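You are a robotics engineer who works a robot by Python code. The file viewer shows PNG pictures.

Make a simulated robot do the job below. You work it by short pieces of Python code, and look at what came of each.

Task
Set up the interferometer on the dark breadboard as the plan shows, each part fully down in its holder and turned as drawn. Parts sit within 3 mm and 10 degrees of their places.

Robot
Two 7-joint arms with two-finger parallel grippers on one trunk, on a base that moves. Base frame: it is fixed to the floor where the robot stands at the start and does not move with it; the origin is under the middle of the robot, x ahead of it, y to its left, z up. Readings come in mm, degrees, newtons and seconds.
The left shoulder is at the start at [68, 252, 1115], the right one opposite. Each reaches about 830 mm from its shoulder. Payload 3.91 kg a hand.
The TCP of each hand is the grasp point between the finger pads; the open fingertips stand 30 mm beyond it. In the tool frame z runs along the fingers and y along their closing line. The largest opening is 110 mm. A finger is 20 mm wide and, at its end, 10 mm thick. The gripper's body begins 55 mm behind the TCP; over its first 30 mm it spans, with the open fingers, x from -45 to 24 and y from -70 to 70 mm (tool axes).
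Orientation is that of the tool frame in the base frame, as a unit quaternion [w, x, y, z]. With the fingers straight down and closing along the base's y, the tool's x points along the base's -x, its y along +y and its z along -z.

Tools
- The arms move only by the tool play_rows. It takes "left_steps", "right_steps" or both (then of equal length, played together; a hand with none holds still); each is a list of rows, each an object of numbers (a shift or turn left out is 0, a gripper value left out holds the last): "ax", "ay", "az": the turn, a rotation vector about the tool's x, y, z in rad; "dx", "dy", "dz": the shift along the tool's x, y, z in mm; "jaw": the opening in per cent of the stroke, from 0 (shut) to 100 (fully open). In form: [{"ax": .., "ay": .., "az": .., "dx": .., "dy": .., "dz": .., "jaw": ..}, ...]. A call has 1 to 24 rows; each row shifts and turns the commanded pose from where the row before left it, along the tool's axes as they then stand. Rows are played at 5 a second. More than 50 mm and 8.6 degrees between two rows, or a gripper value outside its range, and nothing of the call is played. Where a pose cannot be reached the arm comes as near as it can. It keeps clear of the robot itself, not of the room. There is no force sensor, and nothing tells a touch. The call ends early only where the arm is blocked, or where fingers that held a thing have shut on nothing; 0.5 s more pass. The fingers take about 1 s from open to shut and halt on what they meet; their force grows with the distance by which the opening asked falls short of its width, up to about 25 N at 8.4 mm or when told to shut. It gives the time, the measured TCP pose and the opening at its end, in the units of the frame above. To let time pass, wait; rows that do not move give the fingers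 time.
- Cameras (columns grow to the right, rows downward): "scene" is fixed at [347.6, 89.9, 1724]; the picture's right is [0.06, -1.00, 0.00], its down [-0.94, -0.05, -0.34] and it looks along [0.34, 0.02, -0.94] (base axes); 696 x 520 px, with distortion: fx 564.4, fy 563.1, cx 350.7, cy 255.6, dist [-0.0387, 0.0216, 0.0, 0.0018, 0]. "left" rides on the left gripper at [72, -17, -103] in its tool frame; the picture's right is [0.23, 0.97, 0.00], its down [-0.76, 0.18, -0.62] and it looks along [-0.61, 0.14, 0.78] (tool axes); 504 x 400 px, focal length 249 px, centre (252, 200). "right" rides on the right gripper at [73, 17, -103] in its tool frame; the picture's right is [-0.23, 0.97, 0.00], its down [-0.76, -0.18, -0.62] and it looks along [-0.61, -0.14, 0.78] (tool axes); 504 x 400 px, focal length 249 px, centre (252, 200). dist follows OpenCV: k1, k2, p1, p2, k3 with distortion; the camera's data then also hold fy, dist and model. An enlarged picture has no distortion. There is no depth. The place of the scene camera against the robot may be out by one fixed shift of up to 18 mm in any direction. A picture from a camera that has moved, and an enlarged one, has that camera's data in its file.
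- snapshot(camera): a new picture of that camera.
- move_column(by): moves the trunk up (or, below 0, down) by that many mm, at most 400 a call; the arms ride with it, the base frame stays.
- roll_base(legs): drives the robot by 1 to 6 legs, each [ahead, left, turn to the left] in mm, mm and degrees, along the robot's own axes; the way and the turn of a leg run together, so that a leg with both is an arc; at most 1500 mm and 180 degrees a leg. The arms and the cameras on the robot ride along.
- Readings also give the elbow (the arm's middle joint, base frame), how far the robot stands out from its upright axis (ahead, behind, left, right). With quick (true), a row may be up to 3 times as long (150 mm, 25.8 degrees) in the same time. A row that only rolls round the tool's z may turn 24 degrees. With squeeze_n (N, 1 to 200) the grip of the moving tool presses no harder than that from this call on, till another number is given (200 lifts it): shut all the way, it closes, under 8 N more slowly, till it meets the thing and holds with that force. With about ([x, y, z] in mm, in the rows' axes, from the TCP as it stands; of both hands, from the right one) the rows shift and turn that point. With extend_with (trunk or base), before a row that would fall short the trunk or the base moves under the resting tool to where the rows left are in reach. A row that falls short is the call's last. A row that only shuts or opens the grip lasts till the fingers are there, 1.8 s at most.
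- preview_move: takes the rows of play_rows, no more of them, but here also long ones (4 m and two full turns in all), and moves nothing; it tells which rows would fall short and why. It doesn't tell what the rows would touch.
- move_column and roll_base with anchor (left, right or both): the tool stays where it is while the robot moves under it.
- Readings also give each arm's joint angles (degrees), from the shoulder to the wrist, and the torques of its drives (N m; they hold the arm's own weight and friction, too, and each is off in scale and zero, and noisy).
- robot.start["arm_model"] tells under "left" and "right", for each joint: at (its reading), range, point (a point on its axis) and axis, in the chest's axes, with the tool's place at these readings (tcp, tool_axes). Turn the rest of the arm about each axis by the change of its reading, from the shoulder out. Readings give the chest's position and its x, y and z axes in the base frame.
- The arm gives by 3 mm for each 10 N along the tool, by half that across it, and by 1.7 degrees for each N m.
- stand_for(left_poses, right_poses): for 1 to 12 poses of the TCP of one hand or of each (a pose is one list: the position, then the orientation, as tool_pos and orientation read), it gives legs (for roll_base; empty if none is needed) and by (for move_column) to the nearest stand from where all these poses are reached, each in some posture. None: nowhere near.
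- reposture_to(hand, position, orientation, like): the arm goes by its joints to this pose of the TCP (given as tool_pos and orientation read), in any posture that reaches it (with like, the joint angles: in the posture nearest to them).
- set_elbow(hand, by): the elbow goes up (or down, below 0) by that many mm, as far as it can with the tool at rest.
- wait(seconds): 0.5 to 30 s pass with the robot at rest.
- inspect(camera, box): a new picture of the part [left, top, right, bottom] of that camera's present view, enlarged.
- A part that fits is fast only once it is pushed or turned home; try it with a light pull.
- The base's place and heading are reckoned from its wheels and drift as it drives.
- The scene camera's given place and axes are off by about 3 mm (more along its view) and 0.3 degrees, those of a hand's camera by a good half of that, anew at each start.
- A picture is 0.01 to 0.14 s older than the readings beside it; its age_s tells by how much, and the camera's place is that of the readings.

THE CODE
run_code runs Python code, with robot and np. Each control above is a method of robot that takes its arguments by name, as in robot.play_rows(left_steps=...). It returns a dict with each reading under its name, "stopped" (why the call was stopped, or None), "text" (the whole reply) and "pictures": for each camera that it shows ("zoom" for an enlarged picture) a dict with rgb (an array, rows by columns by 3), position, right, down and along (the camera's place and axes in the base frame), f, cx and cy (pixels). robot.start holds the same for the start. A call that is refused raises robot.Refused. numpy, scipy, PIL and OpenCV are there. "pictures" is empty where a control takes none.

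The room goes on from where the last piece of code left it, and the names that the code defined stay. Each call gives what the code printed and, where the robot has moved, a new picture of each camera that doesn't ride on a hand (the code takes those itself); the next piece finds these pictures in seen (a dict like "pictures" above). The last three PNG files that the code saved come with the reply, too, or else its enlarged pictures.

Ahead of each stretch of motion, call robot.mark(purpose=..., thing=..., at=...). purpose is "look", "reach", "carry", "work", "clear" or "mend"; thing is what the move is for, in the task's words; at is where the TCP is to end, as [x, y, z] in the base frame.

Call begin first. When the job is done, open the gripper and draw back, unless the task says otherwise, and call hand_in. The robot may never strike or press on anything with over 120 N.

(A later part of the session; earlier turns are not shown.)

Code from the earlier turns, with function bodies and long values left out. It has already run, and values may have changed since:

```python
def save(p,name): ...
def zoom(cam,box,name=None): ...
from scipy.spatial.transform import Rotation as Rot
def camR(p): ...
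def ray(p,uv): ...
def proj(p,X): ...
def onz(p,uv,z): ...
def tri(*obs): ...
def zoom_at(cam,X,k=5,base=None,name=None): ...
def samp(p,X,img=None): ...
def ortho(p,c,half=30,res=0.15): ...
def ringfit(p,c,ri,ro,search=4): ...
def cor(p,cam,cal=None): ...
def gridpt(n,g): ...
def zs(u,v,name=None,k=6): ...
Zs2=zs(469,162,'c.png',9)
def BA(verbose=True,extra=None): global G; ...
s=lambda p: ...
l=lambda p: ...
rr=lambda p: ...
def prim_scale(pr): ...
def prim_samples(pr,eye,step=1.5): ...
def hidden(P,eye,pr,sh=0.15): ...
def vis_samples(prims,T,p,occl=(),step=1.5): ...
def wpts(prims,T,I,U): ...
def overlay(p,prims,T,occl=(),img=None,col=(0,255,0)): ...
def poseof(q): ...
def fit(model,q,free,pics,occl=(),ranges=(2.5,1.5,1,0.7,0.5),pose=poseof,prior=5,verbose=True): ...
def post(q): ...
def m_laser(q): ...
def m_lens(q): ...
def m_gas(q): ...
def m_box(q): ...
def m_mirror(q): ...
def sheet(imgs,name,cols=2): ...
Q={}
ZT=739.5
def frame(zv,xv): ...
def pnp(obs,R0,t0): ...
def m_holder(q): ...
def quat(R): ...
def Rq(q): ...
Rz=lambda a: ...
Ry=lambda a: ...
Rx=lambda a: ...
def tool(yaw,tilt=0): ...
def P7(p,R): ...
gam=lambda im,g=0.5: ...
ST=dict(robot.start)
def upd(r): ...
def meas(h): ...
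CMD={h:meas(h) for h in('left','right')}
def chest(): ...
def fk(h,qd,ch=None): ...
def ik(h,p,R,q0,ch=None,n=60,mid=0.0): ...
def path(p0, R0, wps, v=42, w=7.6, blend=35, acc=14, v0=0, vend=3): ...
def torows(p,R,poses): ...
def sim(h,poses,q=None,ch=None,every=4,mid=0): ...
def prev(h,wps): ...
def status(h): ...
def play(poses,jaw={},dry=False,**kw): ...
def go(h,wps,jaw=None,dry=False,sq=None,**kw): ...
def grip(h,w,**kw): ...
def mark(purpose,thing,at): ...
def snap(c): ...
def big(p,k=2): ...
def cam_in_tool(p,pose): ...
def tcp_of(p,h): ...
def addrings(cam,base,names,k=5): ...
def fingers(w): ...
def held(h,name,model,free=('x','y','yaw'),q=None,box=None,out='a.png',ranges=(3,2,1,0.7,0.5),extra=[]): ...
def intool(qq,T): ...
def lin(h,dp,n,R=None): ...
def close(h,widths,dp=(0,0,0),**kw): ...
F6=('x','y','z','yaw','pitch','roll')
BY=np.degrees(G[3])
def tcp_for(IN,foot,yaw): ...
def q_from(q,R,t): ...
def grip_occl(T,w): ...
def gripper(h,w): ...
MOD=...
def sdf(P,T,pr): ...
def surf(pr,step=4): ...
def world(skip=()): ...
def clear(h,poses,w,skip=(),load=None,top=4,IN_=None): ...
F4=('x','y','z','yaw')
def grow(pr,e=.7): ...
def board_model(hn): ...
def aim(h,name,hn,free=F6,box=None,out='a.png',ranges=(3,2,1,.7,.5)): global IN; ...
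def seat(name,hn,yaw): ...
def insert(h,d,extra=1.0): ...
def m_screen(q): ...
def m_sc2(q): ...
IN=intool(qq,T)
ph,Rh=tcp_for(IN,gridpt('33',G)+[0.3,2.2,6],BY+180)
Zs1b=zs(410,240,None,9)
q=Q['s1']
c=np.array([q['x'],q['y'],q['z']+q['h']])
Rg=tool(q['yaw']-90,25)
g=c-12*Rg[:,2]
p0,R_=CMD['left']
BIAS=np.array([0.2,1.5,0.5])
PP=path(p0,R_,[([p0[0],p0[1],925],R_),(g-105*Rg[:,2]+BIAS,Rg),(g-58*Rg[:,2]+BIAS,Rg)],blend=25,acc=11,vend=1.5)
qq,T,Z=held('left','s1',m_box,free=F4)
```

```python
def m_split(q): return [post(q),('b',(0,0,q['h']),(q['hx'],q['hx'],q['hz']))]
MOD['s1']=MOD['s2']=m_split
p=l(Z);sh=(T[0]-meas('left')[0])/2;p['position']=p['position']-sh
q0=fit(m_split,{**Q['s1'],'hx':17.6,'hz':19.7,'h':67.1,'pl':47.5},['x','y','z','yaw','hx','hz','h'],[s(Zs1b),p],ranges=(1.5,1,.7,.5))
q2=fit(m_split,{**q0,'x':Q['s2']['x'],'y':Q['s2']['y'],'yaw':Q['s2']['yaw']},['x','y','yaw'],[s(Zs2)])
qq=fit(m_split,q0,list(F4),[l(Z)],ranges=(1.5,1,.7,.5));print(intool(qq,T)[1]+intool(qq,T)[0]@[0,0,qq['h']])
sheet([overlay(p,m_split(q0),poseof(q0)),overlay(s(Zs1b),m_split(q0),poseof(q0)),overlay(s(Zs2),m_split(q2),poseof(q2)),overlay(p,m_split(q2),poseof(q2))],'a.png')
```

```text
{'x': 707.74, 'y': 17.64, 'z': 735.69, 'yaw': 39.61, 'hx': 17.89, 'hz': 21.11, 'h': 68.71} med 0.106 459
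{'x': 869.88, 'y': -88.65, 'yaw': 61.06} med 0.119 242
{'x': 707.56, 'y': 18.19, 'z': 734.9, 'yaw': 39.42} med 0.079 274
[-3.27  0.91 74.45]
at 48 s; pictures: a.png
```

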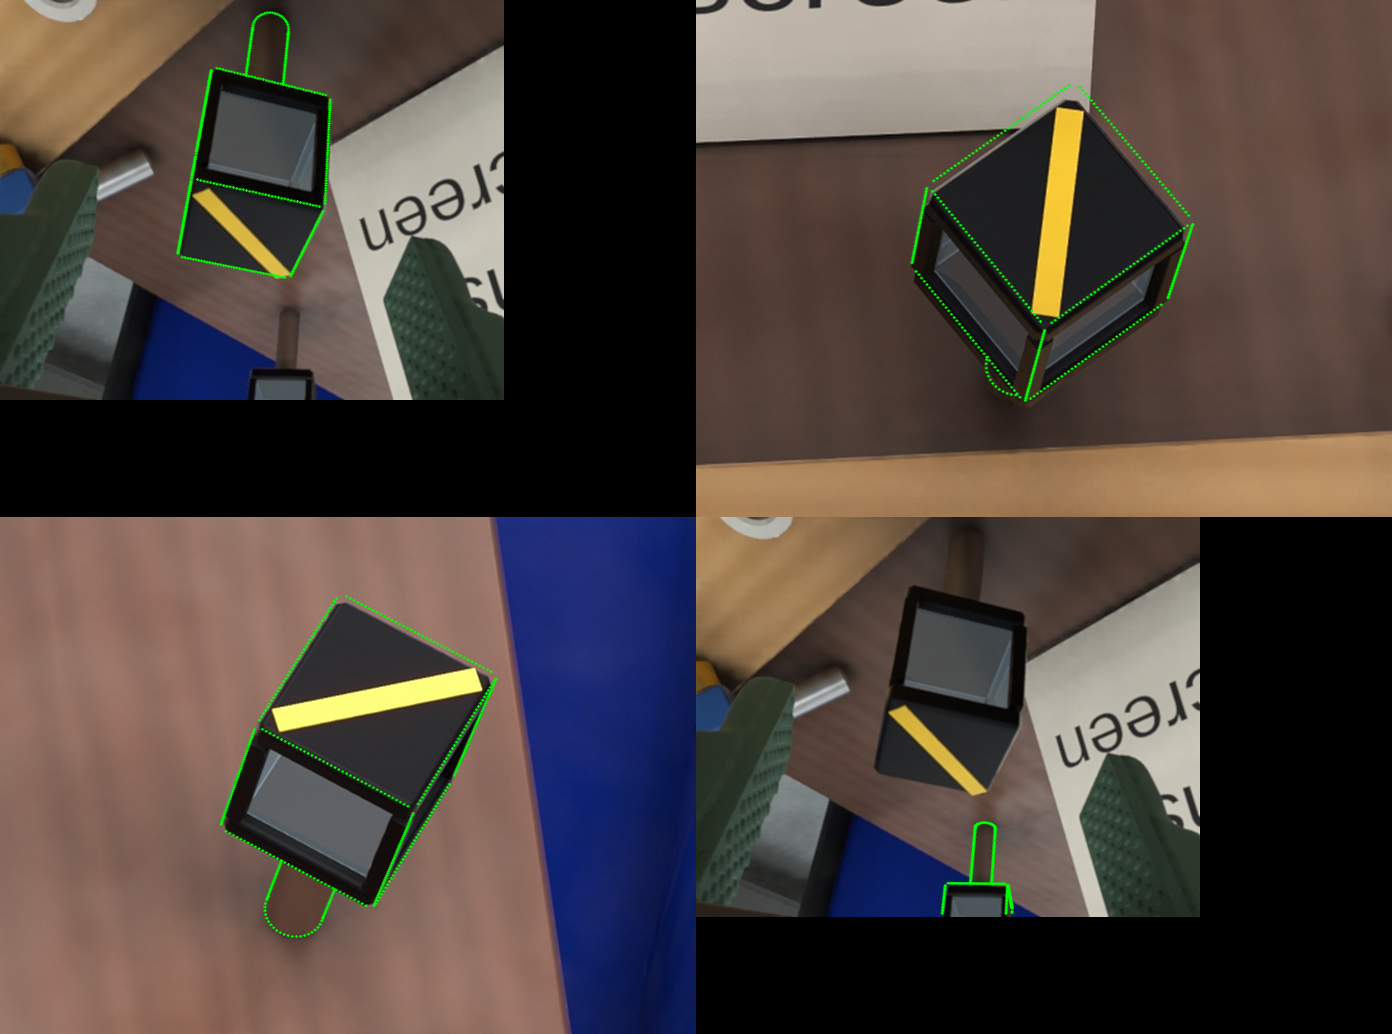

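```python
SP=np.array([tri((s(Zs1b),a),(p,np.array(b)/2))[0] for a,b in(((336,314),(418,377)),((362,317),(386,388)),((387,111),(553,555)),((361,108),(580,548)))]);print(SP,SP.mean(0))
def prot(pr): return pr[3] if pr[0]=='b' and len(pr)>3 else np.eye(3)
_hidden=hidden
def hidden(P,eye,pr,sh=0.15):
    if pr[0]=='b' and len(pr)>3: return np.zeros(len(P),bool)
    return _hidden(P,eye,pr,sh)
def vis_samples(prims,T,p,occl=(),step=1.5):
    R,t=T;eye=R.T@(p['position']-t);I=[];U=[];V=[]
    for i,pr in enumerate(prims):
        u,v=prim_samples(pr,eye,step if len(pr)!=4 else step/2);P=np.array(pr[1])+(u*prim_scale(pr))@prot(pr).T;v=v@prot(pr).T
        W=P@R.T+t;uv=proj(p,W);H,Wd=p['rgb'].shape[:2];ok=(uv[:,0]>4)&(uv[:,0]<Wd-4)&(uv[:,1]>4)&(uv[:,1]<H-4)&((W-p['position'])@camR(p)[2]>0)
        if not ok.any(): continue
        for q in prims: ok&=~hidden(P,eye,q)
        for (Ro,to),q in occl: ok&=~hidden((W-to)@Ro,Ro.T@(p['position']-to),q)
        I+=[i]*int(ok.sum());U+=list(u[ok]);V+=list(v[ok])
    return np.array(I,int),np.array(U).reshape(-1,3),np.array(V).reshape(-1,3)
def wpts(prims,T,I,U):
    C=np.array([pr[1] for pr in prims],float);H=np.array([prim_scale(pr) for pr in prims]);Rp=np.array([prot(pr) for pr in prims])
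    return (C[I]+np.einsum('nij,nj->ni',Rp[I],U*H[I]))@T[0].T+T[1]
def grow(pr,e=.7): return ('b',pr[1],np.array(pr[2])+e,*pr[3:]) if pr[0]=='b' else (*pr[:3],pr[3]+e,pr[4]+e)
_sdf=sdf;_surf=surf
def sdf(P,T,pr): return np.full(len(P),1e3) if len(pr)==4 else _sdf(P,T,pr)
def surf(pr,step=4): return np.zeros((0,3)) if len(pr)==4 else _surf(pr,step)
def m_split(q): return [post(q),('b',(0,0,q['h']),(q['hx'],q['hx'],q['hz'])),('b',(0,0,q['h']+q['hz']+q['st']),(q['sl'],q['sw'],0.01),Rz(-45))]
MOD['s1']=MOD['s2']=m_split
c=SP.mean(0);top=c[2]-(ZT+.9)-0.8;bot=45.5
q0={**Q['s1'],'x':c[0],'y':c[1],'hx':17.6,'h':(top+bot)/2,'hz':(top-bot)/2,'pl':45.5,'st':0.8,'sl':21.5,'sw':2.5}
q0=fit(m_split,q0,['x','y','z','yaw','hx','hz','h','sl','sw'],[s(Zs1b),p],ranges=(1,.7,.5),prior=1)
q2=fit(m_split,{**q0,'x':Q['s2']['x']+.5,'y':Q['s2']['y'],'yaw':Q['s2']['yaw']-90},['x','y','yaw'],[s(Zs2)])
qq=fit(m_split,q0,list(F4),[l(Z)],ranges=(1.5,1,.7,.5));print(intool(qq,T)[1]+intool(qq,T)[0]@[0,0,qq['h']])
sheet([overlay(p,m_split(q0),poseof(q0)),overlay(s(Zs1b),m_split(q0),poseof(q0)),overlay(s(Zs2),m_split(q2),poseof(q2)),overlay(p,m_split(q2),poseof(q2))],'a.png')
```

```text
[[685.09  23.13 827.84]
 [684.6   18.16 827.81]
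 [726.3   14.42 828.45]
 [726.5   19.4  828.77]] [705.62  18.78 828.22]
{'x': 707.01, 'y': 18.1, 'z': 737.17, 'yaw': 39.53, 'hx': 17.67, 'hz': 21.2, 'h': 68.03, 'sl': 22.61, 'sw': 2.73} med 0.112 722
{'x': 869.09, 'y': -88.49, 'yaw': -29.18} med 0.07 393
{'x': 706.83, 'y': 18.7, 'z': 736.41, 'yaw': 39.46} med 0.081 408
[-2.84  0.68 73.33]
at 48 s; pictures: a.png
```

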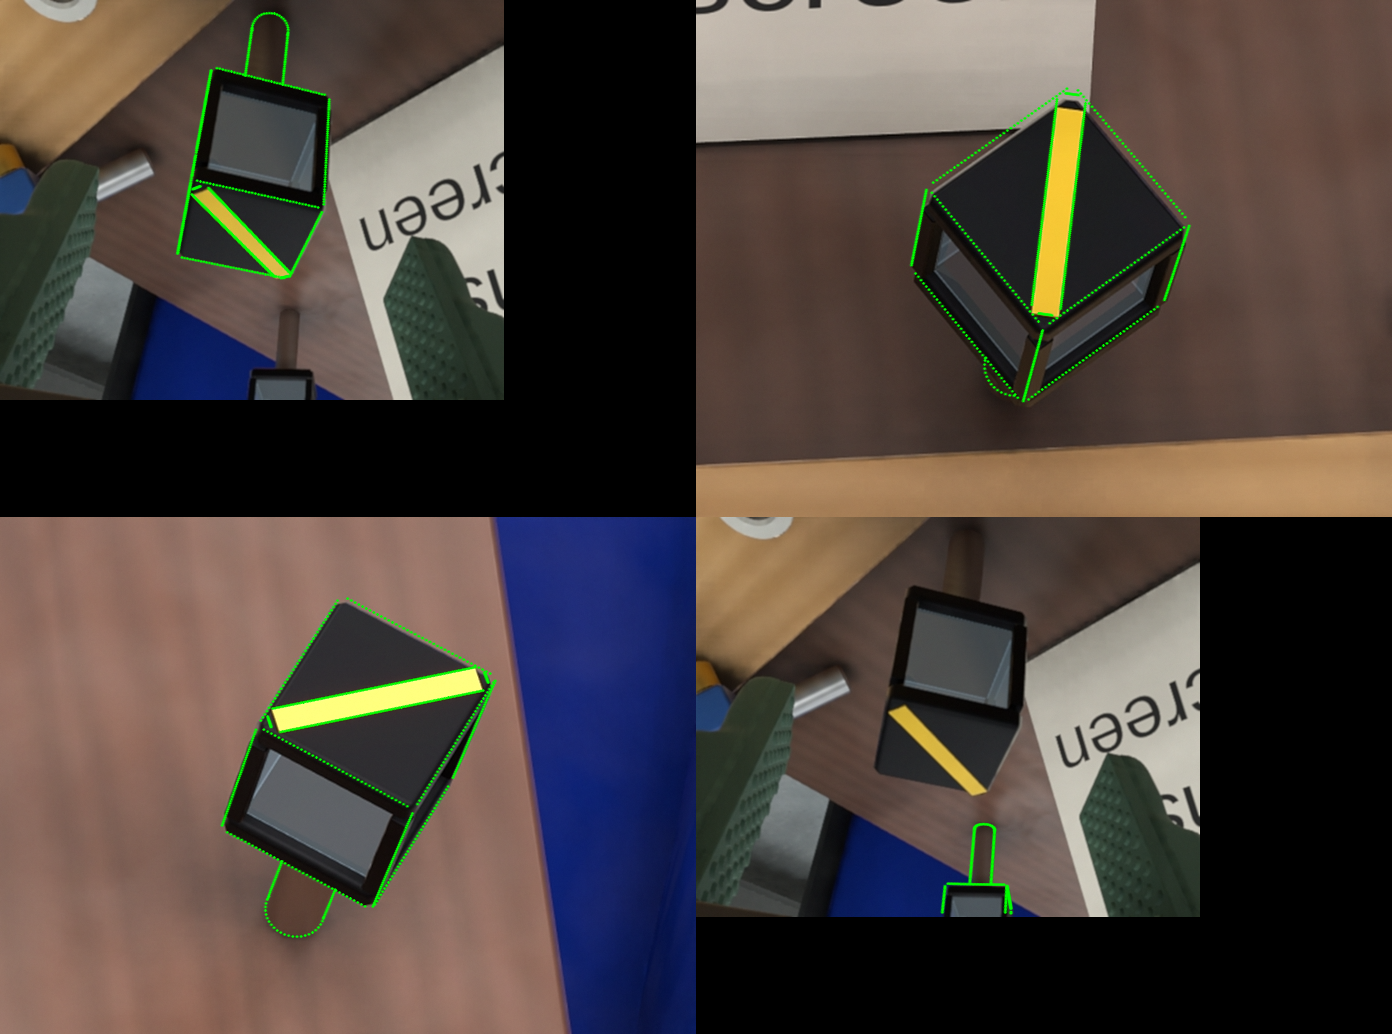

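```python
q0={**q0,'x':705.5,'y':18.6,'z':ZT+.9,'yaw':39.8,'hx':17.5,'h':67.1,'hz':20.4,'pl':46.7,'st':0.6,'sl':21,'sw':2.5}
q0=fit(m_split,q0,['x','y','yaw'],[s(Zs1b)],ranges=(1,.7,.5))
q2=fit(m_split,{**q0,'x':867.3,'y':-87.6,'yaw':-29.2},['x','y','yaw'],[s(Zs2)],ranges=(1,.7,.5))
qq=fit(m_split,{**q0,'x':705.5,'y':19.5,'z':738.8},list(F4),[l(Z)],ranges=(1.5,1,.7,.5));print(intool(qq,T)[1]+intool(qq,T)[0]@[0,0,qq['h']])
sheet([overlay(l(Z),m_split(qq),poseof(qq)),overlay(s(Zs1b),m_split(q0),poseof(q0)),overlay(s(Zs2),m_split(q2),poseof(q2))],'a.png')
```

```text
{'x': 705.18, 'y': 18.31, 'yaw': 39.85} med 0.147 352
{'x': 868.18, 'y': -88.13, 'yaw': -28.95} med 0.133 374
{'x': 704.65, 'y': 21.0, 'z': 740.7, 'yaw': 39.48} med 0.076 396
[-1.38  0.47 68.96]
at 48 s; pictures: a.png
```

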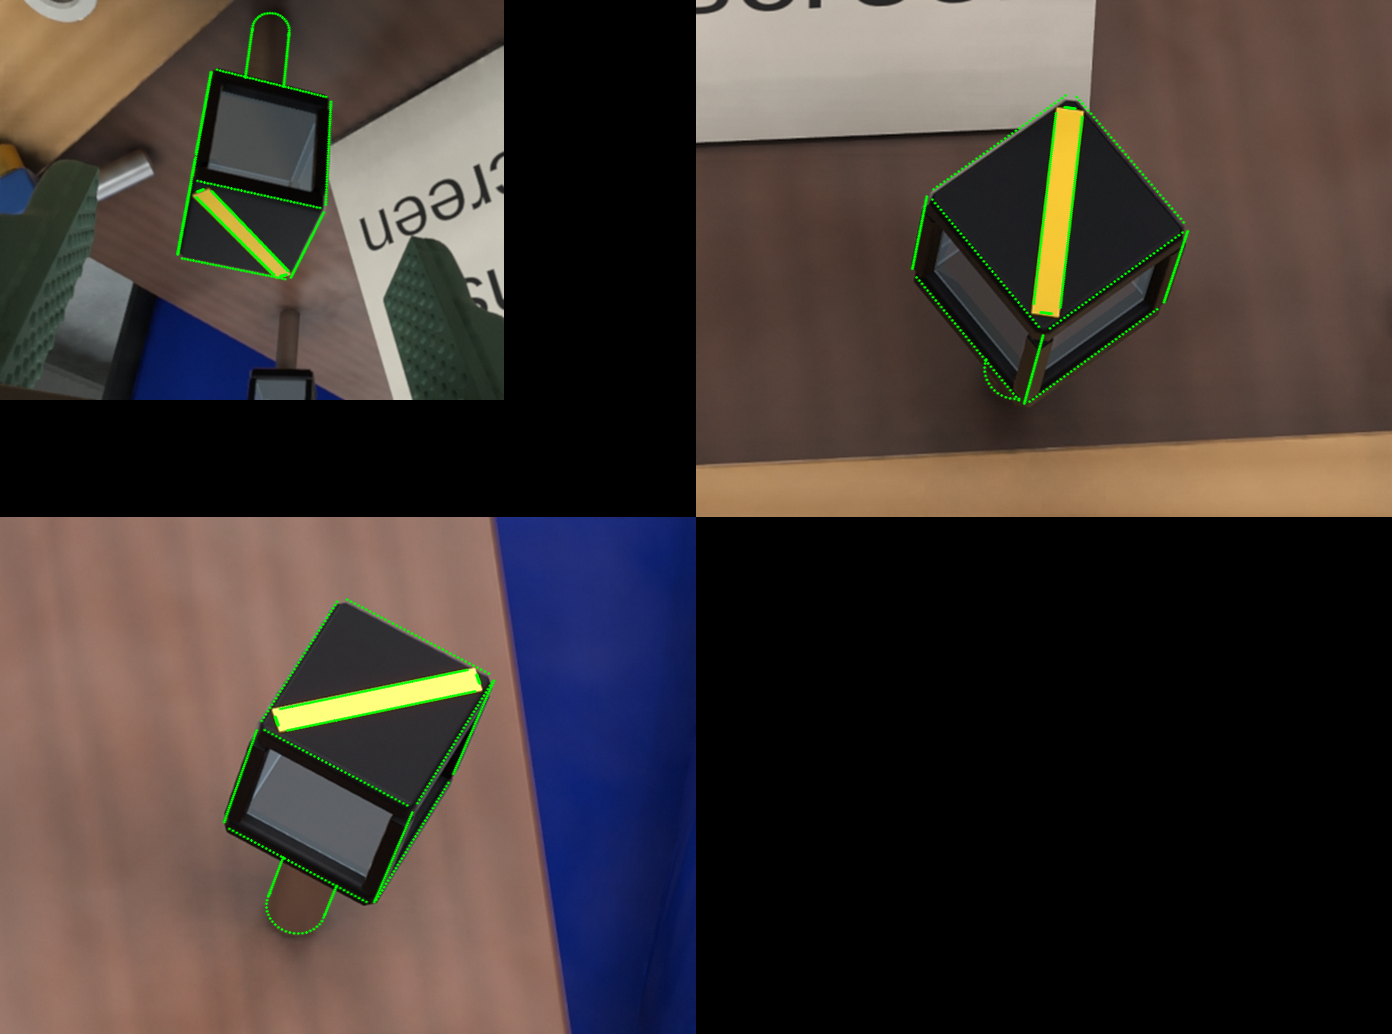

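```python
q2=fit(m_split,q2,['x','y','yaw','hx','hz','h','sl','sw','st'],[s(Zs2)],ranges=(1,.7,.5),prior=1)
q0b=fit(m_split,{**q2,'x':q0['x'],'y':q0['y'],'yaw':q0['yaw']},['x','y','yaw'],[s(Zs1b)],ranges=(1,.7,.5))
qq=fit(m_split,{**q0b,'x':705,'y':20.5,'z':739.5},list(F4),[l(Z)],ranges=(1.5,1,.7,.5));hd=intool(qq,T)[1]+intool(qq,T)[0]@[0,0,67.1];print(hd)
Q['s1']=q0b;Q['s2']=q2
go('left',[(CMD['left'][0]+Rg@[-1.2,0.3,57.5],Rg)],v=12,acc=5,vend=1.5)
qq,T,Z=held('left','s1',m_split,free=F4,box=[140,50,370,232])
```

```text
{'x': 867.67, 'y': -87.9, 'yaw': -29.09, 'hx': 17.51, 'hz': 20.67, 'h': 66.71, 'sl': 21.17, 'sw': 2.69, 'st': 1.75} med 0.054 390
{'x': 704.09, 'y': 18.48, 'yaw': 39.65} med 0.063 353
{'x': 705.51, 'y': 20.15, 'z': 739.23, 'yaw': 39.47} med 0.083 396
[-1.86  0.59 70.79]
t 50.0 8 rows; chest [50.4, 0.1, 1124.3] [0.1, -1.1, 0.0]
left pos [704.2  23.5 818.5] dev [ 1.66  0.28 -1.34] rot dev [ 0.08 -0.04  0.  ] w 73.6 q [103.   4. -80.  42.  79. -60. -15.] elbow [393.4, 246.9, 1033.3]
{'x': 705.29, 'y': 19.62, 'z': 740.16, 'yaw': 39.67} med 0.11 362
tcp [702.57  24.36 819.09] dev [ 0.03  1.14 -0.75] rot dev [ 0.16 -0.01  0.04]
head in tool [ 0.25 -0.97 13.34] foot in tool [28.32 -1.09 73.86]
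at 50 s; pictures: scene, a.png
```

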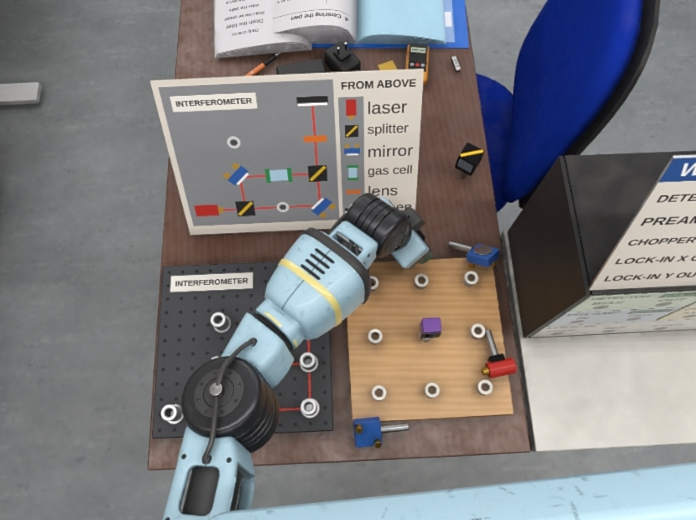

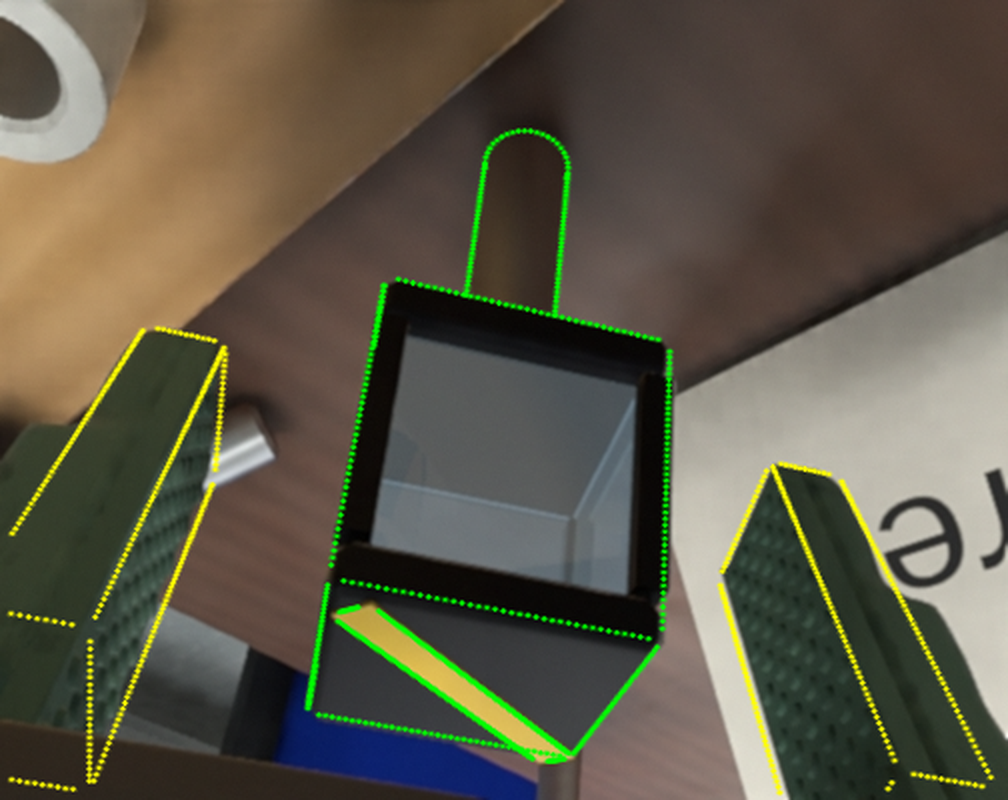

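```python
play({'left':lin('left',Rg@[0.3,-0.9,4],3)},{'left':(47,0,1)})
qq,T,Z=held('left','s1',m_split,free=F4,box=[140,50,370,232]);INb=intool(qq,T)
if abs((INb[1]+INb[0]@[0,0,67])[1])<1.0:
    close('left',[38,25])
    qq,T,Z=held('left','s1',m_split,free=F4,box=[140,50,370,232]);IN=intool(qq,T)
```

```text
t 51.0 3 rows; chest [50.4, 0.1, 1124.3] [0.1, -1.1, 0.0]
left pos [701.9  21.4 816. ] dev [-0.86 -0.15 -0.08] rot dev [ 0.1  -0.05 -0.1 ] w 46.7 q [103.   4. -80.  41.  79. -60. -15.] elbow [393.0, 244.5, 1028.2]
{'x': 706.04, 'y': 20.26, 'z': 739.03, 'yaw': 39.6} med 0.11 392
tcp [702.84  22.13 814.57] dev [ 0.09  0.58 -1.52] rot dev [ 0.09  0.06 -0.07]
head in tool [0.55 1.26 9.47] foot in tool [28.63  1.24 69.99]
at 51 s; pictures: scene, a.png
```

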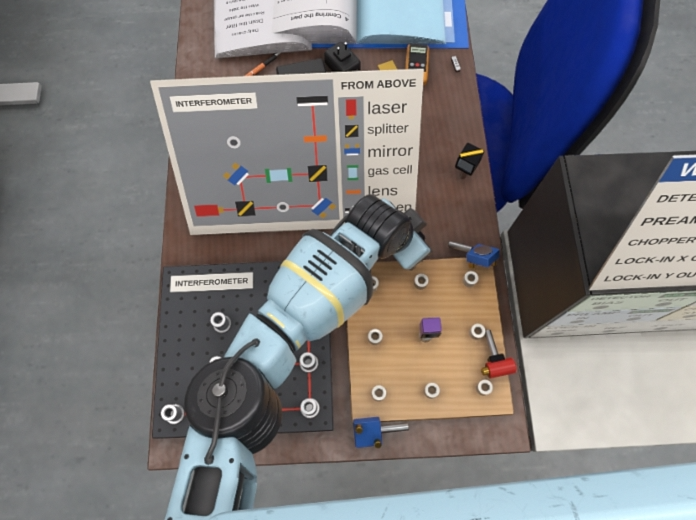

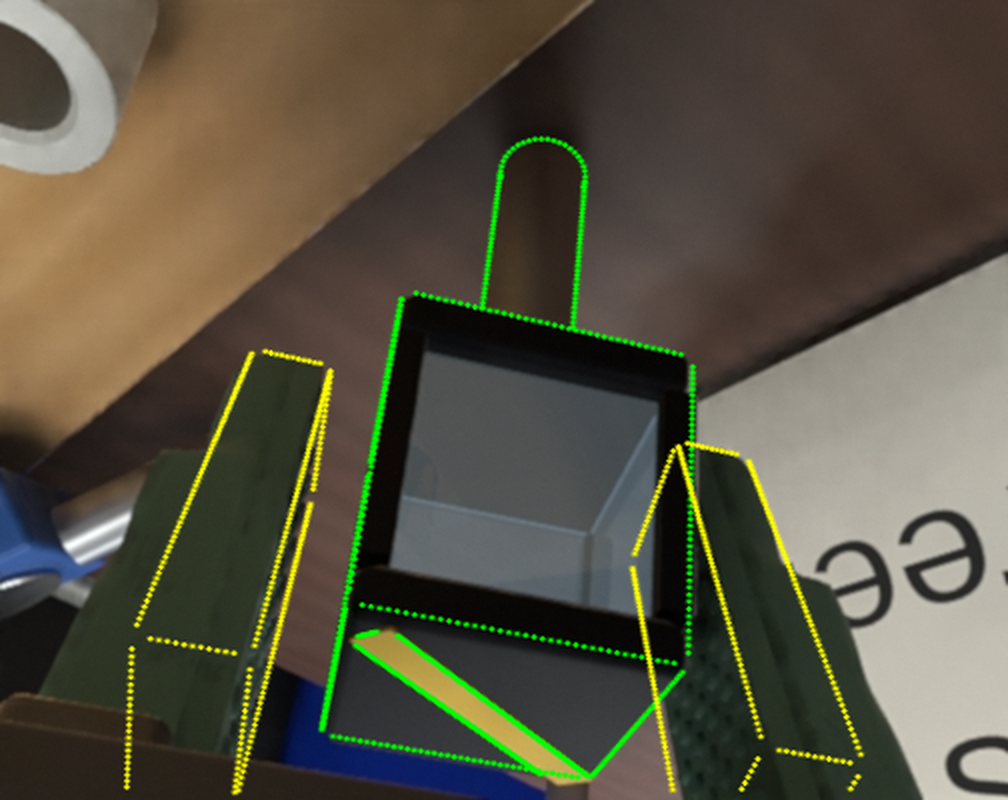

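```python
close('left',[38,25],dp=Rg@[0,0.6,0])
qq,T,Z=held('left','s1',m_split,free=F6,q={**qq,'pitch':0,'roll':0},box=[140,50,370,232],ranges=(1.5,1,.7,.5));IN=intool(qq,T)
ph,Rh=tcp_for(IN,gridpt('13',G)+[0.3,2,7],BY);p0,R_=CMD['left']
PP=path(p0,R_,[([p0[0]-5,p0[1]+3,900],R_),([ph[0],ph[1]-30,935],Rh),([ph[0],ph[1],925],Rh),(ph,Rh)],blend=30,vend=1.5)
print(clear('left',PP[1:],36,load='s1',top=6));sim('left',PP,every=0);print(clear('left',[(ph-[0,0,38],Rh)],52))
```

```text
t 52.0 None
left pos [704.   20.7 815.9] dev [ 0.78 -1.24 -0.18] rot dev [ 0.25  0.   -0.09] w 35.8 q [103.   3. -80.  41.  79. -60. -15.] elbow [388.8, 241.5, 1030.1]
{'x': 704.8, 'y': 19.86, 'z': 740.26, 'yaw': 40.14, 'pitch': -0.17, 'roll': -0.56} med 0.048 304
tcp [702.26  22.55 815.35] dev [-0.95  0.62 -0.74] rot dev [0.26 0.06 0.02]
head in tool [0.74 0.   8.88] foot in tool [28.09  0.07 69.73]
[('13', (7.0, 12)), ('tray', (22.3, 0)), ('table', (28.5, 0)), ('gas', (30.7, 12)), ('lens', (35.7, 12)), ('board', (43.1, 12))]
13 [489. 186. 872.] [ 98.  53. -76. 109.  90. -71. -32.] err 0.0 0.0 elbow [ 282.  499. 1044.] wrist [ 482.  264. 1045.]
[('13', (18.3, 0)), ('lens', (22.5, 0)), ('23', (29.0, 0)), ('03', (29.9, 0))]
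at 52 s; pictures: scene, a.png
```

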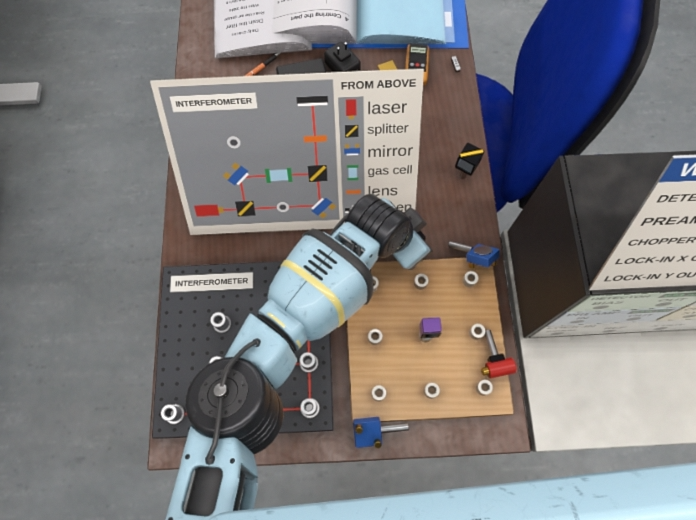

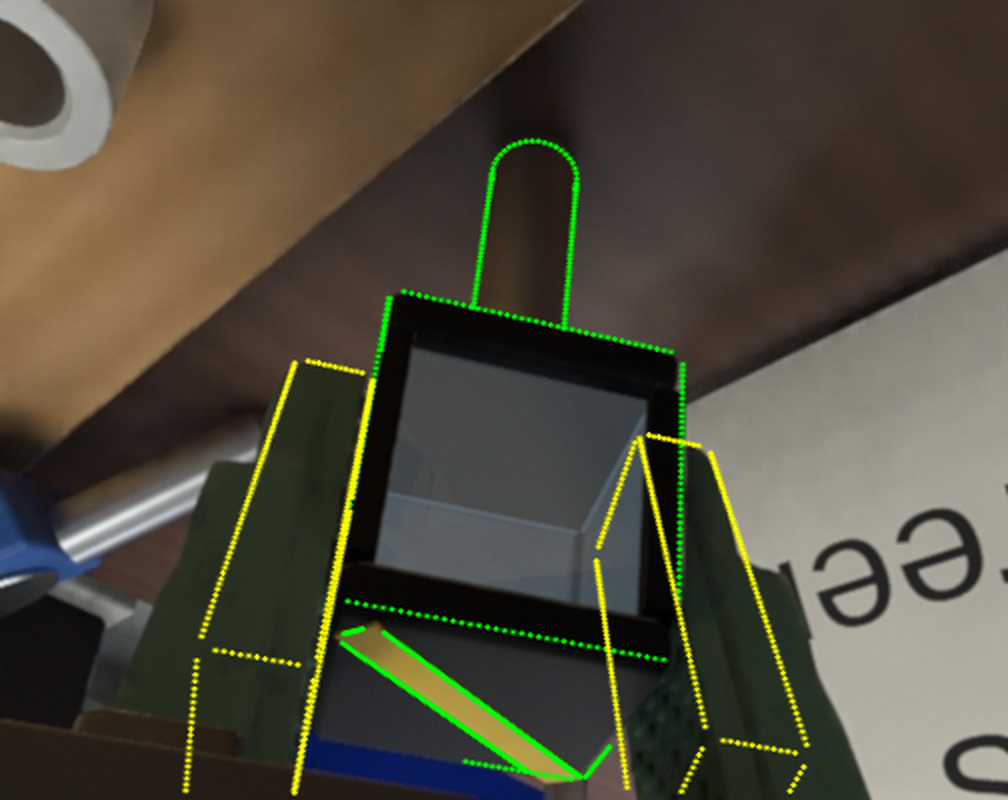

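```python
mark('carry','splitter',tcp_for(IN,gridpt('13',G)-[0,0,31.2],BY)[0])
play({'left':PP})
d,R=aim('left','s1','13',box=[140,45,370,227])
def scene_check(h,name,hn,out='b.png'):
    T=meas(h);qq=q_from(Q[name],T[1]@IN[0],T[0]+T[1]@IN[1]);p=s(zoom_at('scene',gridpt(hn,G)+[0,0,50],7,s(snap('scene'))))
    p['occl']=[((T[1],T[0]),pr) for pr in gripper(h,ST[h+'_gripper_width'])[:4]]+[((T[1],T[0]),('b',(0,0,-90),(24,62,36)))]
    qq=fit(MOD[name],qq,['x','y'],[p]);print('scene: holder - foot',gridpt(hn,G)-poseof(qq)[1]);sheet([overlay(p,MOD[name](qq),poseof(qq),p['occl'])],out)
scene_check('left','s1','13')
```

```text
t 55.2 14 rows; chest [51.1, -0.8, 1124.9] [0.1, -1.1, 0.0]
left pos [489.  186.3 871.9] dev [ 0.14 -0.15  0.14] rot dev [ 0.11 -0.12  0.1 ] w 36.3 q [ 99.  53. -78. 109.  90. -70. -31.] elbow [283.5, 496.4, 1047.6]
foot in tool [28.7   0.03 69.77] was [28.09  0.07 69.73]
{'x': 490.1, 'y': 182.71, 'z': 788.88, 'yaw': 5.61} med 0.089 516
2 pics; holder - foot [ 0.35 -1.37 -6.54] tilt [-0.11 -0.79] yaw on board 359.9
by readings [-0.51 -2.53 -6.85]
{'x': 487.98, 'y': 182.6} med 0.102 165
scene: holder - foot [ 0.86 -1.1  -6.85]
at 55 s; pictures: scene, a.png, b.png
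```

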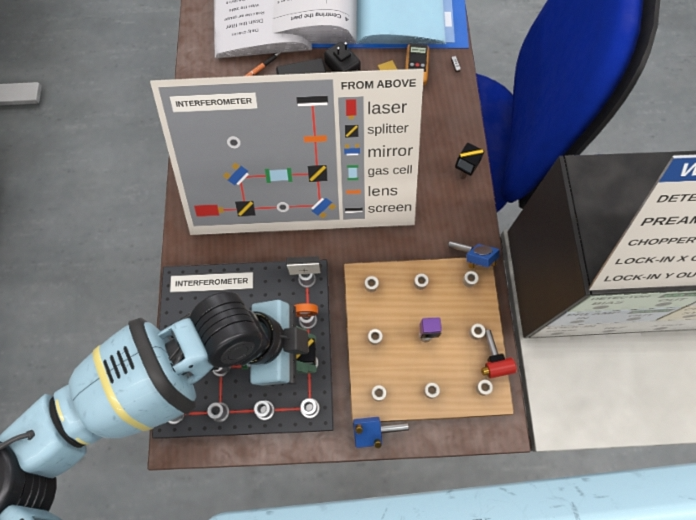

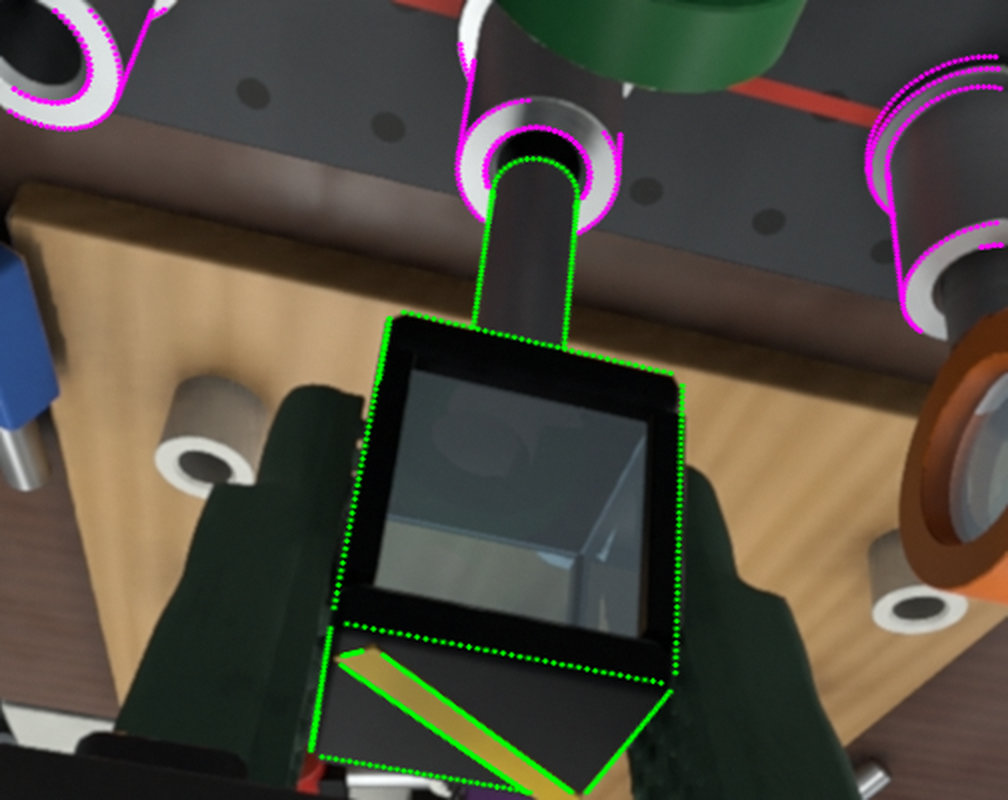

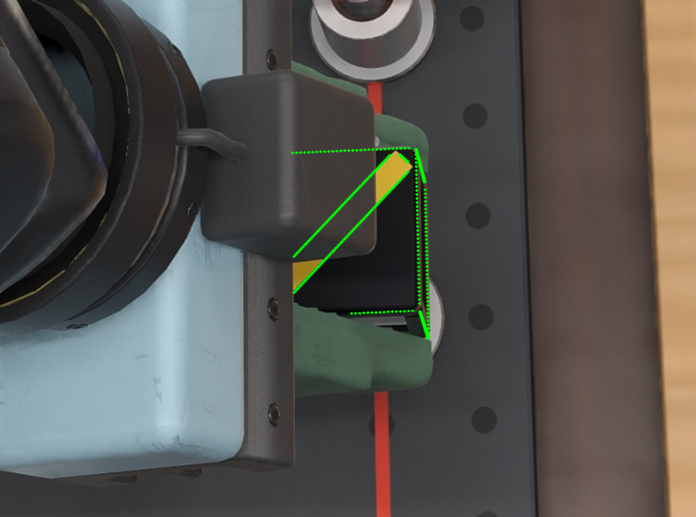

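```python
def nudge(h,dfoot,R=None,gain=1.0,n=2,dyaw=0):
    p0,R_=CMD[h];foot=p0+R_@IN[1];dR=Rz(dyaw)
    if R is not None: dR=dR@Rot.from_rotvec(np.cross(R[:,2],[0,0,1])*gain).as_matrix()
    R2=dR@R_;p2=foot+np.array(dfoot)-R2@IN[1];play({h:lin(h,p2-p0,n,R2)})
nudge('left',[0.4,-1.0,-3.3],R,0.6)
d,R=aim('left','s1','13',box=[140,45,370,227],free=None)
if np.hypot(*d[:2])<1.2:
    insert('left',d);d,R=aim('left','s1','13',box=[140,45,370,227])
```

```text
t 56.0 2 rows; chest [51.1, -0.8, 1124.9] [0.1, -1.1, 0.0]
left pos [490.7 185.9 870.1] dev [ 1.35 -0.17  1.66] rot dev [ 0.17 -0.11  0.16] w 36.3 q [ 99.  53. -78. 109.  90. -69. -32.] elbow [280.6, 499.2, 1043.4]
foot in tool [28.7   0.03 69.77] was [28.7   0.03 69.77]
{'x': 490.2, 'y': 182.72, 'z': 790.12, 'yaw': 5.67} med 0.095 502
2 pics; holder - foot [-1.02 -0.08 -3.72] tilt [-0.11 -0.24] yaw on board 359.9
by readings [-2.12 -1.58 -5.06]
torques before [17.36, 1.48, 10.08, 1.52, 0.3, 0.46, 0.0]
t 57.7 7 rows; chest [50.5, 1.1, 1125.8] [0.1, -1.1, 0.0]
left pos [488.2 185.  834.4] dev [-0.44 -1.02  1.88] rot dev [ 0.23 -0.2   0.11] w 36.3 q [ 95.  52. -79. 107.  87. -66. -33.] elbow [278.6, 498.0, 1029.4]
torques after [14.37, 1.58, 7.85, 1.62, 0.07, 0.31, 0.0]
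foot in tool [28.33 -0.58 69.59] was [28.7   0.03 69.77]
{'x': 489.21, 'y': 182.52, 'z': 789.16, 'yaw': 5.76} med 0.066 382
2 pics; holder - foot [ 0.69  0.35 30.13] tilt [0.26 0.37] yaw on board 359.5
by readings [ 0.85 -0.45 30.32]
at 58 s; pictures: scene, a.png
```

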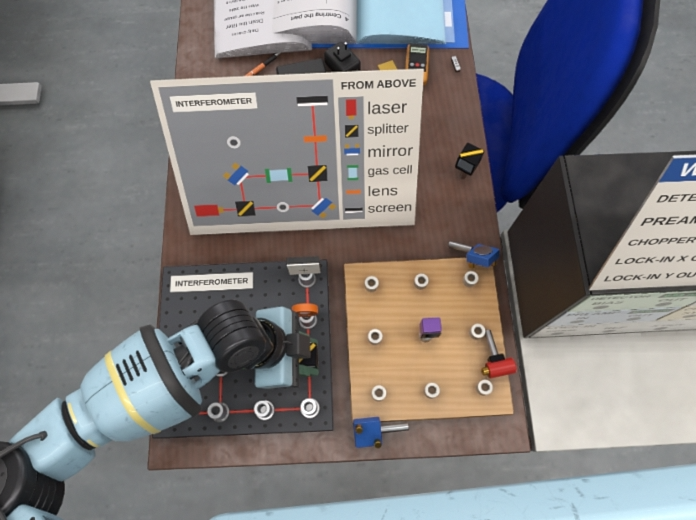

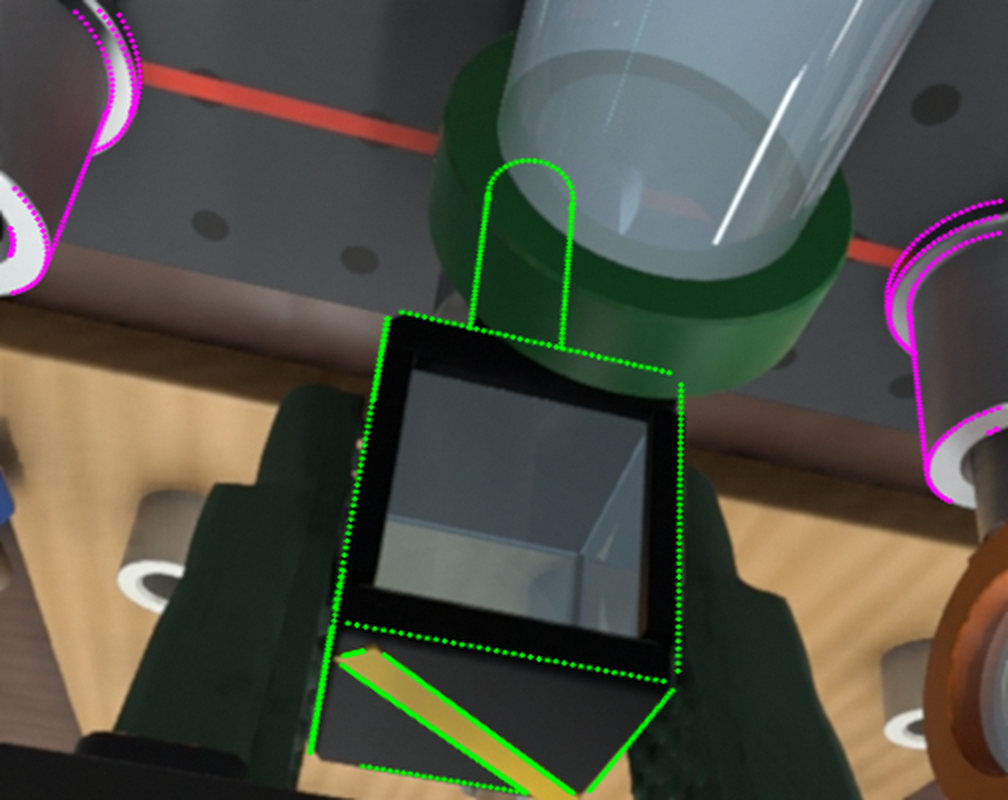

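```python
seat('s1','13',0)
def grasp_in(zt,xt,tip):
    zt=np.array(zt,float);xt=np.array(xt,float);Rt=np.c_[xt,np.cross(zt,xt),zt];pt=np.array(tip)-30*zt
    return Rt.T,-Rt.T@pt
def tcp_at(I_,T): R=T[0]@I_[0].T;return T[1]-R@I_[1],R
sd=lambda a:np.sin(np.radians(a));cd=lambda a:np.cos(np.radians(a))
TL=poseof(Q['laser']);TL=(TL[0],TL[1]+[0,0,0.8])
def laser_in(th,side,shift=4,past=6):
    zt=np.array([0,sd(th),-cd(th)]);up=np.array([0,cd(th),sd(th)])
    return grasp_in(zt,side*up,np.array([2.2,0,67.1])+past*zt-shift*up)
for th in(45,50,55):
  for side in(1,-1):
    I_=laser_in(th,side);a=tcp_at(I_,TL);b=tcp_for(I_,gridpt('00',G)-[0,0,31.2],BY-90)
    print('==',th,side,clear('left',[a],70,top=4),clear('left',[b],70,skip=['laser'],top=3))
    p0,R_=CMD['left'];PP=path(p0,R_,[(p0+[0,0,90],R_),(a[0]-100*a[1][:,2],a[1]),a]);q1=sim('left',PP,every=0)
    mid=tool(-80,15)
    PP=path(*a,[(a[0]+[0,0,130],a[1]),([430,130,960],mid),(b[0]+[0,0,90],b[1]),b]);q2_=sim('left',PP,q1,every=0)
```

```text
45.] [ 96.  78. -68. 144.  68. -70.  30.] err 2.6 0.7 elbow [ 160.  574. 1091.] wrist [ 318.  309. 1108.]
24 [396. 286. 942.] [ 91.  83. -64. 144.  66. -66.  33.] err 9.1 2.2 elbow [ 133.  580. 1097.] wrist [ 312.  329. 1103.]
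25 [391. 308. 940.] [ 84.  88. -60. 144.  64. -62.  37.] err 14.4 3.4 elbow [ 107.  585. 1108.] wrist [ 305.  348. 1096.]
26 [386. 330. 937.] [ 79.  93. -58. 144.  61. -57.  43.] err 18.7 4.3 elbow [  83.  587. 1125.] wrist [ 296.  367. 1089.]
27 [382. 352. 935.] [ 77.  98. -59. 144.  56. -51.  50.] err 21.8 4.9 elbow [  61.  586. 1143.] wrist [ 286.  383. 1082.]
28 [377. 374. 932.] [ 78. 102. -64. 144.  50. -48.  58.] err 23.9 5.1 elbow [  43.  584. 1156.] wrist [ 275.  398. 1074.]
29 [373. 390. 920.] [ 79. 104. -70. 144.  40. -45.  68.] err 23.5 4.7 elbow [  34.  583. 1158.] wrist [ 265.  406. 1056.]
30 [372. 394. 891.] [ 74. 102. -75. 144.  25. -45.  79.] err 18.3 3.1 elbow [  44.  585. 1151.] wrist [ 255.  400. 1022.]
31 [372. 394. 864.] [ 69.  99. -76. 144.  14. -48.  87.] err 10.3 1.5 elbow [  57.  586. 1140.] wrist [247. 391. 995.]
32 [372. 394. 847.] [ 66.  97. -77. 144.   8. -51.  90.] err 3.4 0.4 elbow [  65.  587. 1131.] wrist [241. 384. 980.]
33 [372. 394. 840.] [ 66.  97. -78. 144.   6. -52.  91.] err 0.1 0.0 elbow [  68.  587. 1127.] wrist [239. 381. 974.]
== 50 1 [('t02', (3.2, 0)), ('tray', (5.2, 0)), ('laser', (8.7, 0)), ('table', (19.2, 0))] [('01', (26.5, 0)), ('00', (29.7, 0)), ('board', (57.5, 0))]
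20 [ 485. -139.  789.] [ 92. -15. -91.  73.  31. -95. 102.] err 0.1 0.0 elbow [348. 140. 973.] wrist [ 384. -165.  948.]
25 [395. 286. 941.] [103.  68. -74. 144.  62. -96. -61.] err 8.3 2.0 elbow [ 216.  551. 1083.] wrist [ 324.  263. 1112.]
26 [391. 304. 939.] [ 95.  71. -67. 144.  58. -94. -72.] err 16.6 3.9 elbow [ 194.  560. 1075.] wrist [ 322.  281. 1106.]
27 [387. 322. 937.] [ 88.  76. -61. 144.  55. -89. -82.] err 24.3 5.5 elbow [ 165.  570. 1075.] wrist [ 319.  303. 1099.]
28 [383. 340. 934.] [ 80.  83. -56. 144.  53. -80. -92.] err 30.7 6.6 elbow [ 130.  580. 1089.] wrist [ 311.  330. 1091.]
29 [379. 358. 932.] [ 74.  92. -55. 144.  49. -66. -99.] err 34.7 7.0 elbow [  90.  587. 1119.] wrist [ 297.  362. 1079.]
30 [375. 376. 930.] [  74.  101.  -62.  144.   41.  -51. -104.] err 34.7 6.7 elbow [  52.  585. 1152.] wrist [ 276.  392. 1064.]
31 [372. 390. 919.] [  78.  105.  -75.  144.   28.  -41. -102.] err 30.1 5.6 elbow [  29.  582. 1160.] wrist [ 256.  410. 1040.]
32 [371. 394. 890.] [ 73. 103. -79. 144.  10. -42. -91.] err 22.0 3.5 elbow [  41.  584. 1153.] wrist [ 243.  404. 1005.]
33 [371. 394. 863.] [ 66.  99. -78. 144.  -1. -47. -84.] err 12.2 1.7 elbow [  58.  586. 1140.] wrist [234. 391. 979.]
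34 [371. 394. 846.] [ 62.  97. -78. 144.  -5. -51. -81.] err 4.2 0.5 elbow [  66.  587. 1130.] wrist [229. 383. 965.]
35 [371. 394. 838.] [ 61.  96. -78. 144.  -6. -53. -81.] err 0.2 0.0 elbow [  69.  587. 1125.] wrist [227. 380. 960.]
== 50 -1 [('t02', (3.2, 0)), ('tray', (5.2, 0)), ('laser', (8.7, 0)), ('table', (19.2, 0))] [('01', (26.5, 0)), ('00', (29.7, 0)), ('board', (57.5, 0))]
20 [ 485. -139.  789.] [ 110.  -18. -112.   73.   56.  -82.  -64.] err 0.1 0.0 elbow [ 370.  122. 1059.] wrist [ 384. -165.  948.]
23 [399. 267. 943.] [ 93.  80. -66. 144.  66. -66.  29.] err 7.5 1.8 elbow [ 150.  576. 1091.] wrist [ 316.  316. 1103.]
24 [395. 289. 941.] [ 86.  85. -61. 144.  64. -62.  32.] err 14.2 3.4 elbow [ 122.  582. 1099.] wrist [ 309.  337. 1096.]
25 [390. 310. 938.] [ 79.  90. -58. 144.  61. -56.  37.] err 19.7 4.6 elbow [  96.  586. 1114.] wrist [ 300.  357. 1088.]
26 [385. 331. 935.] [ 76.  96. -58. 144.  55. -49.  44.] err 24.1 5.4 elbow [  72.  587. 1134.] wrist [ 290.  375. 1079.]
27 [380. 353. 933.] [ 77. 101. -64. 144.  48. -44.  53.] err 27.4 5.9 elbow [  51.  585. 1149.] wrist [ 278.  392. 1069.]
28 [376. 374. 930.] [ 81. 104. -72. 144.  40. -41.  63.] err 29.4 6.1 elbow [  32.  583. 1156.] wrist [ 265.  406. 1058.]
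29 [372. 390. 918.] [ 83. 105. -80. 144.  27. -40.  74.] err 28.5 5.3 elbow [  23.  582. 1154.] wrist [ 253.  412. 1037.]
30 [371. 394. 889.] [ 76. 103. -82. 144.  10. -43.  88.] err 21.6 3.4 elbow [  39.  584. 1149.] wrist [ 242.  403. 1003.]
31 [371. 394. 862.] [ 68.  99. -80. 144.  -1. -48.  96.] err 11.9 1.6 elbow [  56.  586. 1138.] wrist [234. 391. 978.]
32 [371. 394. 846.] [ 64.  97. -80. 144.  -5. -51.  98.] err 4.1 0.5 elbow [  65.  587. 1129.] wrist [229. 383. 965.]
33 [371. 394. 838.] [ 64.  96. -80. 144.  -6. -52.  99.] err 0.2 0.0 elbow [  68.  587. 1124.] wrist [227. 380. 960.]
== 55 1 [('t02', (4.2, 0)), ('tray', (5.4, 0)), ('laser', (8.7, 0)), ('table', (19.3, 0))] [('01', (26.1, 0)), ('00', (29.4, 0)), ('board', (57.1, 0))]
20 [ 487. -139.  790.] [ 94. -14. -91.  72.  38. -93. 101.] err 0.1 0.0 elbow [354. 143. 983.] wrist [ 399. -161.  957.]
24 [398. 270. 942.] [106.  64. -77. 144.  62. -98. -51.] err 4.9 1.2 elbow [ 238.  540. 1086.] wrist [ 324.  244. 1113.]
25 [394. 288. 940.] [100.  67. -72. 144.  58. -98. -61.] err 14.2 3.4 elbow [ 220.  548. 1075.] wrist [ 324.  259. 1107.]
26 [390. 305. 937.] [ 92.  70. -65. 144.  54. -96. -71.] err 23.3 5.3 elbow [ 197.  557. 1066.] wrist [ 322.  277. 1100.]
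27 [386. 323. 935.] [ 84.  75. -59. 144.  51. -90. -82.] err 31.9 6.8 elbow [ 167.  569. 1067.] wrist [ 318.  301. 1092.]
28 [382. 341. 933.] [ 76.  83. -54. 144.  47. -79. -91.] err 39.1 7.7 elbow [ 127.  581. 1086.] wrist [ 309.  331. 1081.]
29 [378. 358. 931.] [ 70.  94. -55. 144.  42. -61. -96.] err 42.9 7.8 elbow [  84.  587. 1125.] wrist [ 292.  367. 1066.]
30 [374. 376. 928.] [ 74. 102. -68. 144.  28. -45. -96.] err 41.1 7.3 elbow [  45.  584. 1155.] wrist [ 266.  399. 1045.]
31 [371. 390. 918.] [ 77. 106. -80. 144.   9. -38. -89.] err 33.6 5.9 elbow [  26.  582. 1161.] wrist [ 242.  414. 1019.]
32 [370. 394. 889.] [ 67. 103. -79. 144.  -9. -43. -77.] err 22.9 3.6 elbow [  45.  584. 1155.] wrist [229. 403. 985.]
33 [370. 394. 861.] [ 58.  99. -76. 144. -15. -50. -74.] err 11.4 1.6 elbow [  63.  586. 1140.] wrist [221. 389. 963.]
34 [370. 394. 844.] [ 55.  97. -76. 144. -17. -54. -74.] err 2.5 0.3 elbow [  70.  587. 1128.] wrist [217. 380. 951.]
35 [370. 394. 836.] [ 55.  96. -76. 144. -18. -55. -74.] err 0.1 0.0 elbow [  73.  587. 1122.] wrist [215. 378. 945.]
== 55 -1 [('t02', (4.2, 0)), ('tray', (5.4, 0)), ('laser', (8.7, 0)), ('table', (19.3, 0))] [('01', (26.1, 0)), ('00', (29.4, 0)), ('board', (57.1, 0))]
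20 [ 487. -139.  790.] [ 109.  -17. -109.   72.   59.  -81.  -68.] err 0.1 0.0 elbow [ 373.  130. 1057.] wrist [ 399. -161.  957.]
22 [403. 249. 945.] [ 95.  77. -68. 144.  67. -67.  25.] err 4.3 1.0 elbow [ 167.  571. 1086.] wrist [ 319.  303. 1104.]
23 [398. 270. 942.] [ 88.  82. -63. 144.  64. -63.  28.] err 12.2 2.9 elbow [ 139.  579. 1090.] wrist [ 313.  324. 1096.]
24 [394. 291. 939.] [ 80.  87. -58. 144.  61. -57.  32.] err 19.0 4.4 elbow [ 111.  584. 1103.] wrist [ 305.  345. 1087.]
25 [389. 312. 937.] [ 75.  93. -57. 144.  56. -49.  39.] err 24.5 5.5 elbow [  84.  587. 1123.] wrist [ 295.  366. 1077.]
26 [384. 333. 934.] [ 75.  98. -62. 144.  48. -42.  48.] err 28.8 6.3 elbow [  61.  586. 1142.] wrist [ 282.  384. 1065.]
27 [379. 354. 931.] [ 81. 102. -72. 144.  38. -38.  58.] err 31.7 6.6 elbow [  40.  584. 1150.] wrist [ 267.  400. 1052.]
28 [375. 375. 928.] [ 87. 105. -83. 144.  26. -36.  70.] err 33.3 6.6 elbow [  20.  582. 1150.] wrist [ 253.  413. 1039.]
29 [371. 390. 916.] [ 86. 106. -88. 144.   9. -37.  86.] err 31.3 5.6 elbow [  16.  582. 1150.] wrist [ 239.  415. 1016.]
30 [370. 394. 887.] [ 73. 102. -85. 144.  -8. -43. 101.] err 22.2 3.4 elbow [  41.  585. 1148.] wrist [228. 402. 983.]
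31 [370. 394. 861.] [ 63.  99. -81. 144. -15. -50. 105.] err 10.9 1.5 elbow [  60.  587. 1136.] wrist [221. 389. 962.]
32 [370. 394. 844.] [ 60.  96. -81. 144. -17. -54. 106.] err 2.3 0.3 elbow [  68.  587. 1125.] wrist [217. 380. 951.]
33 [370. 394. 836.] [ 60.  95. -81. 144. -18. -55. 106.] err 0.1 0.0 elbow [  71.  587. 1120.] wrist [215. 378. 945.]
at 58 s; pictures: none, as the robot has not moved
```

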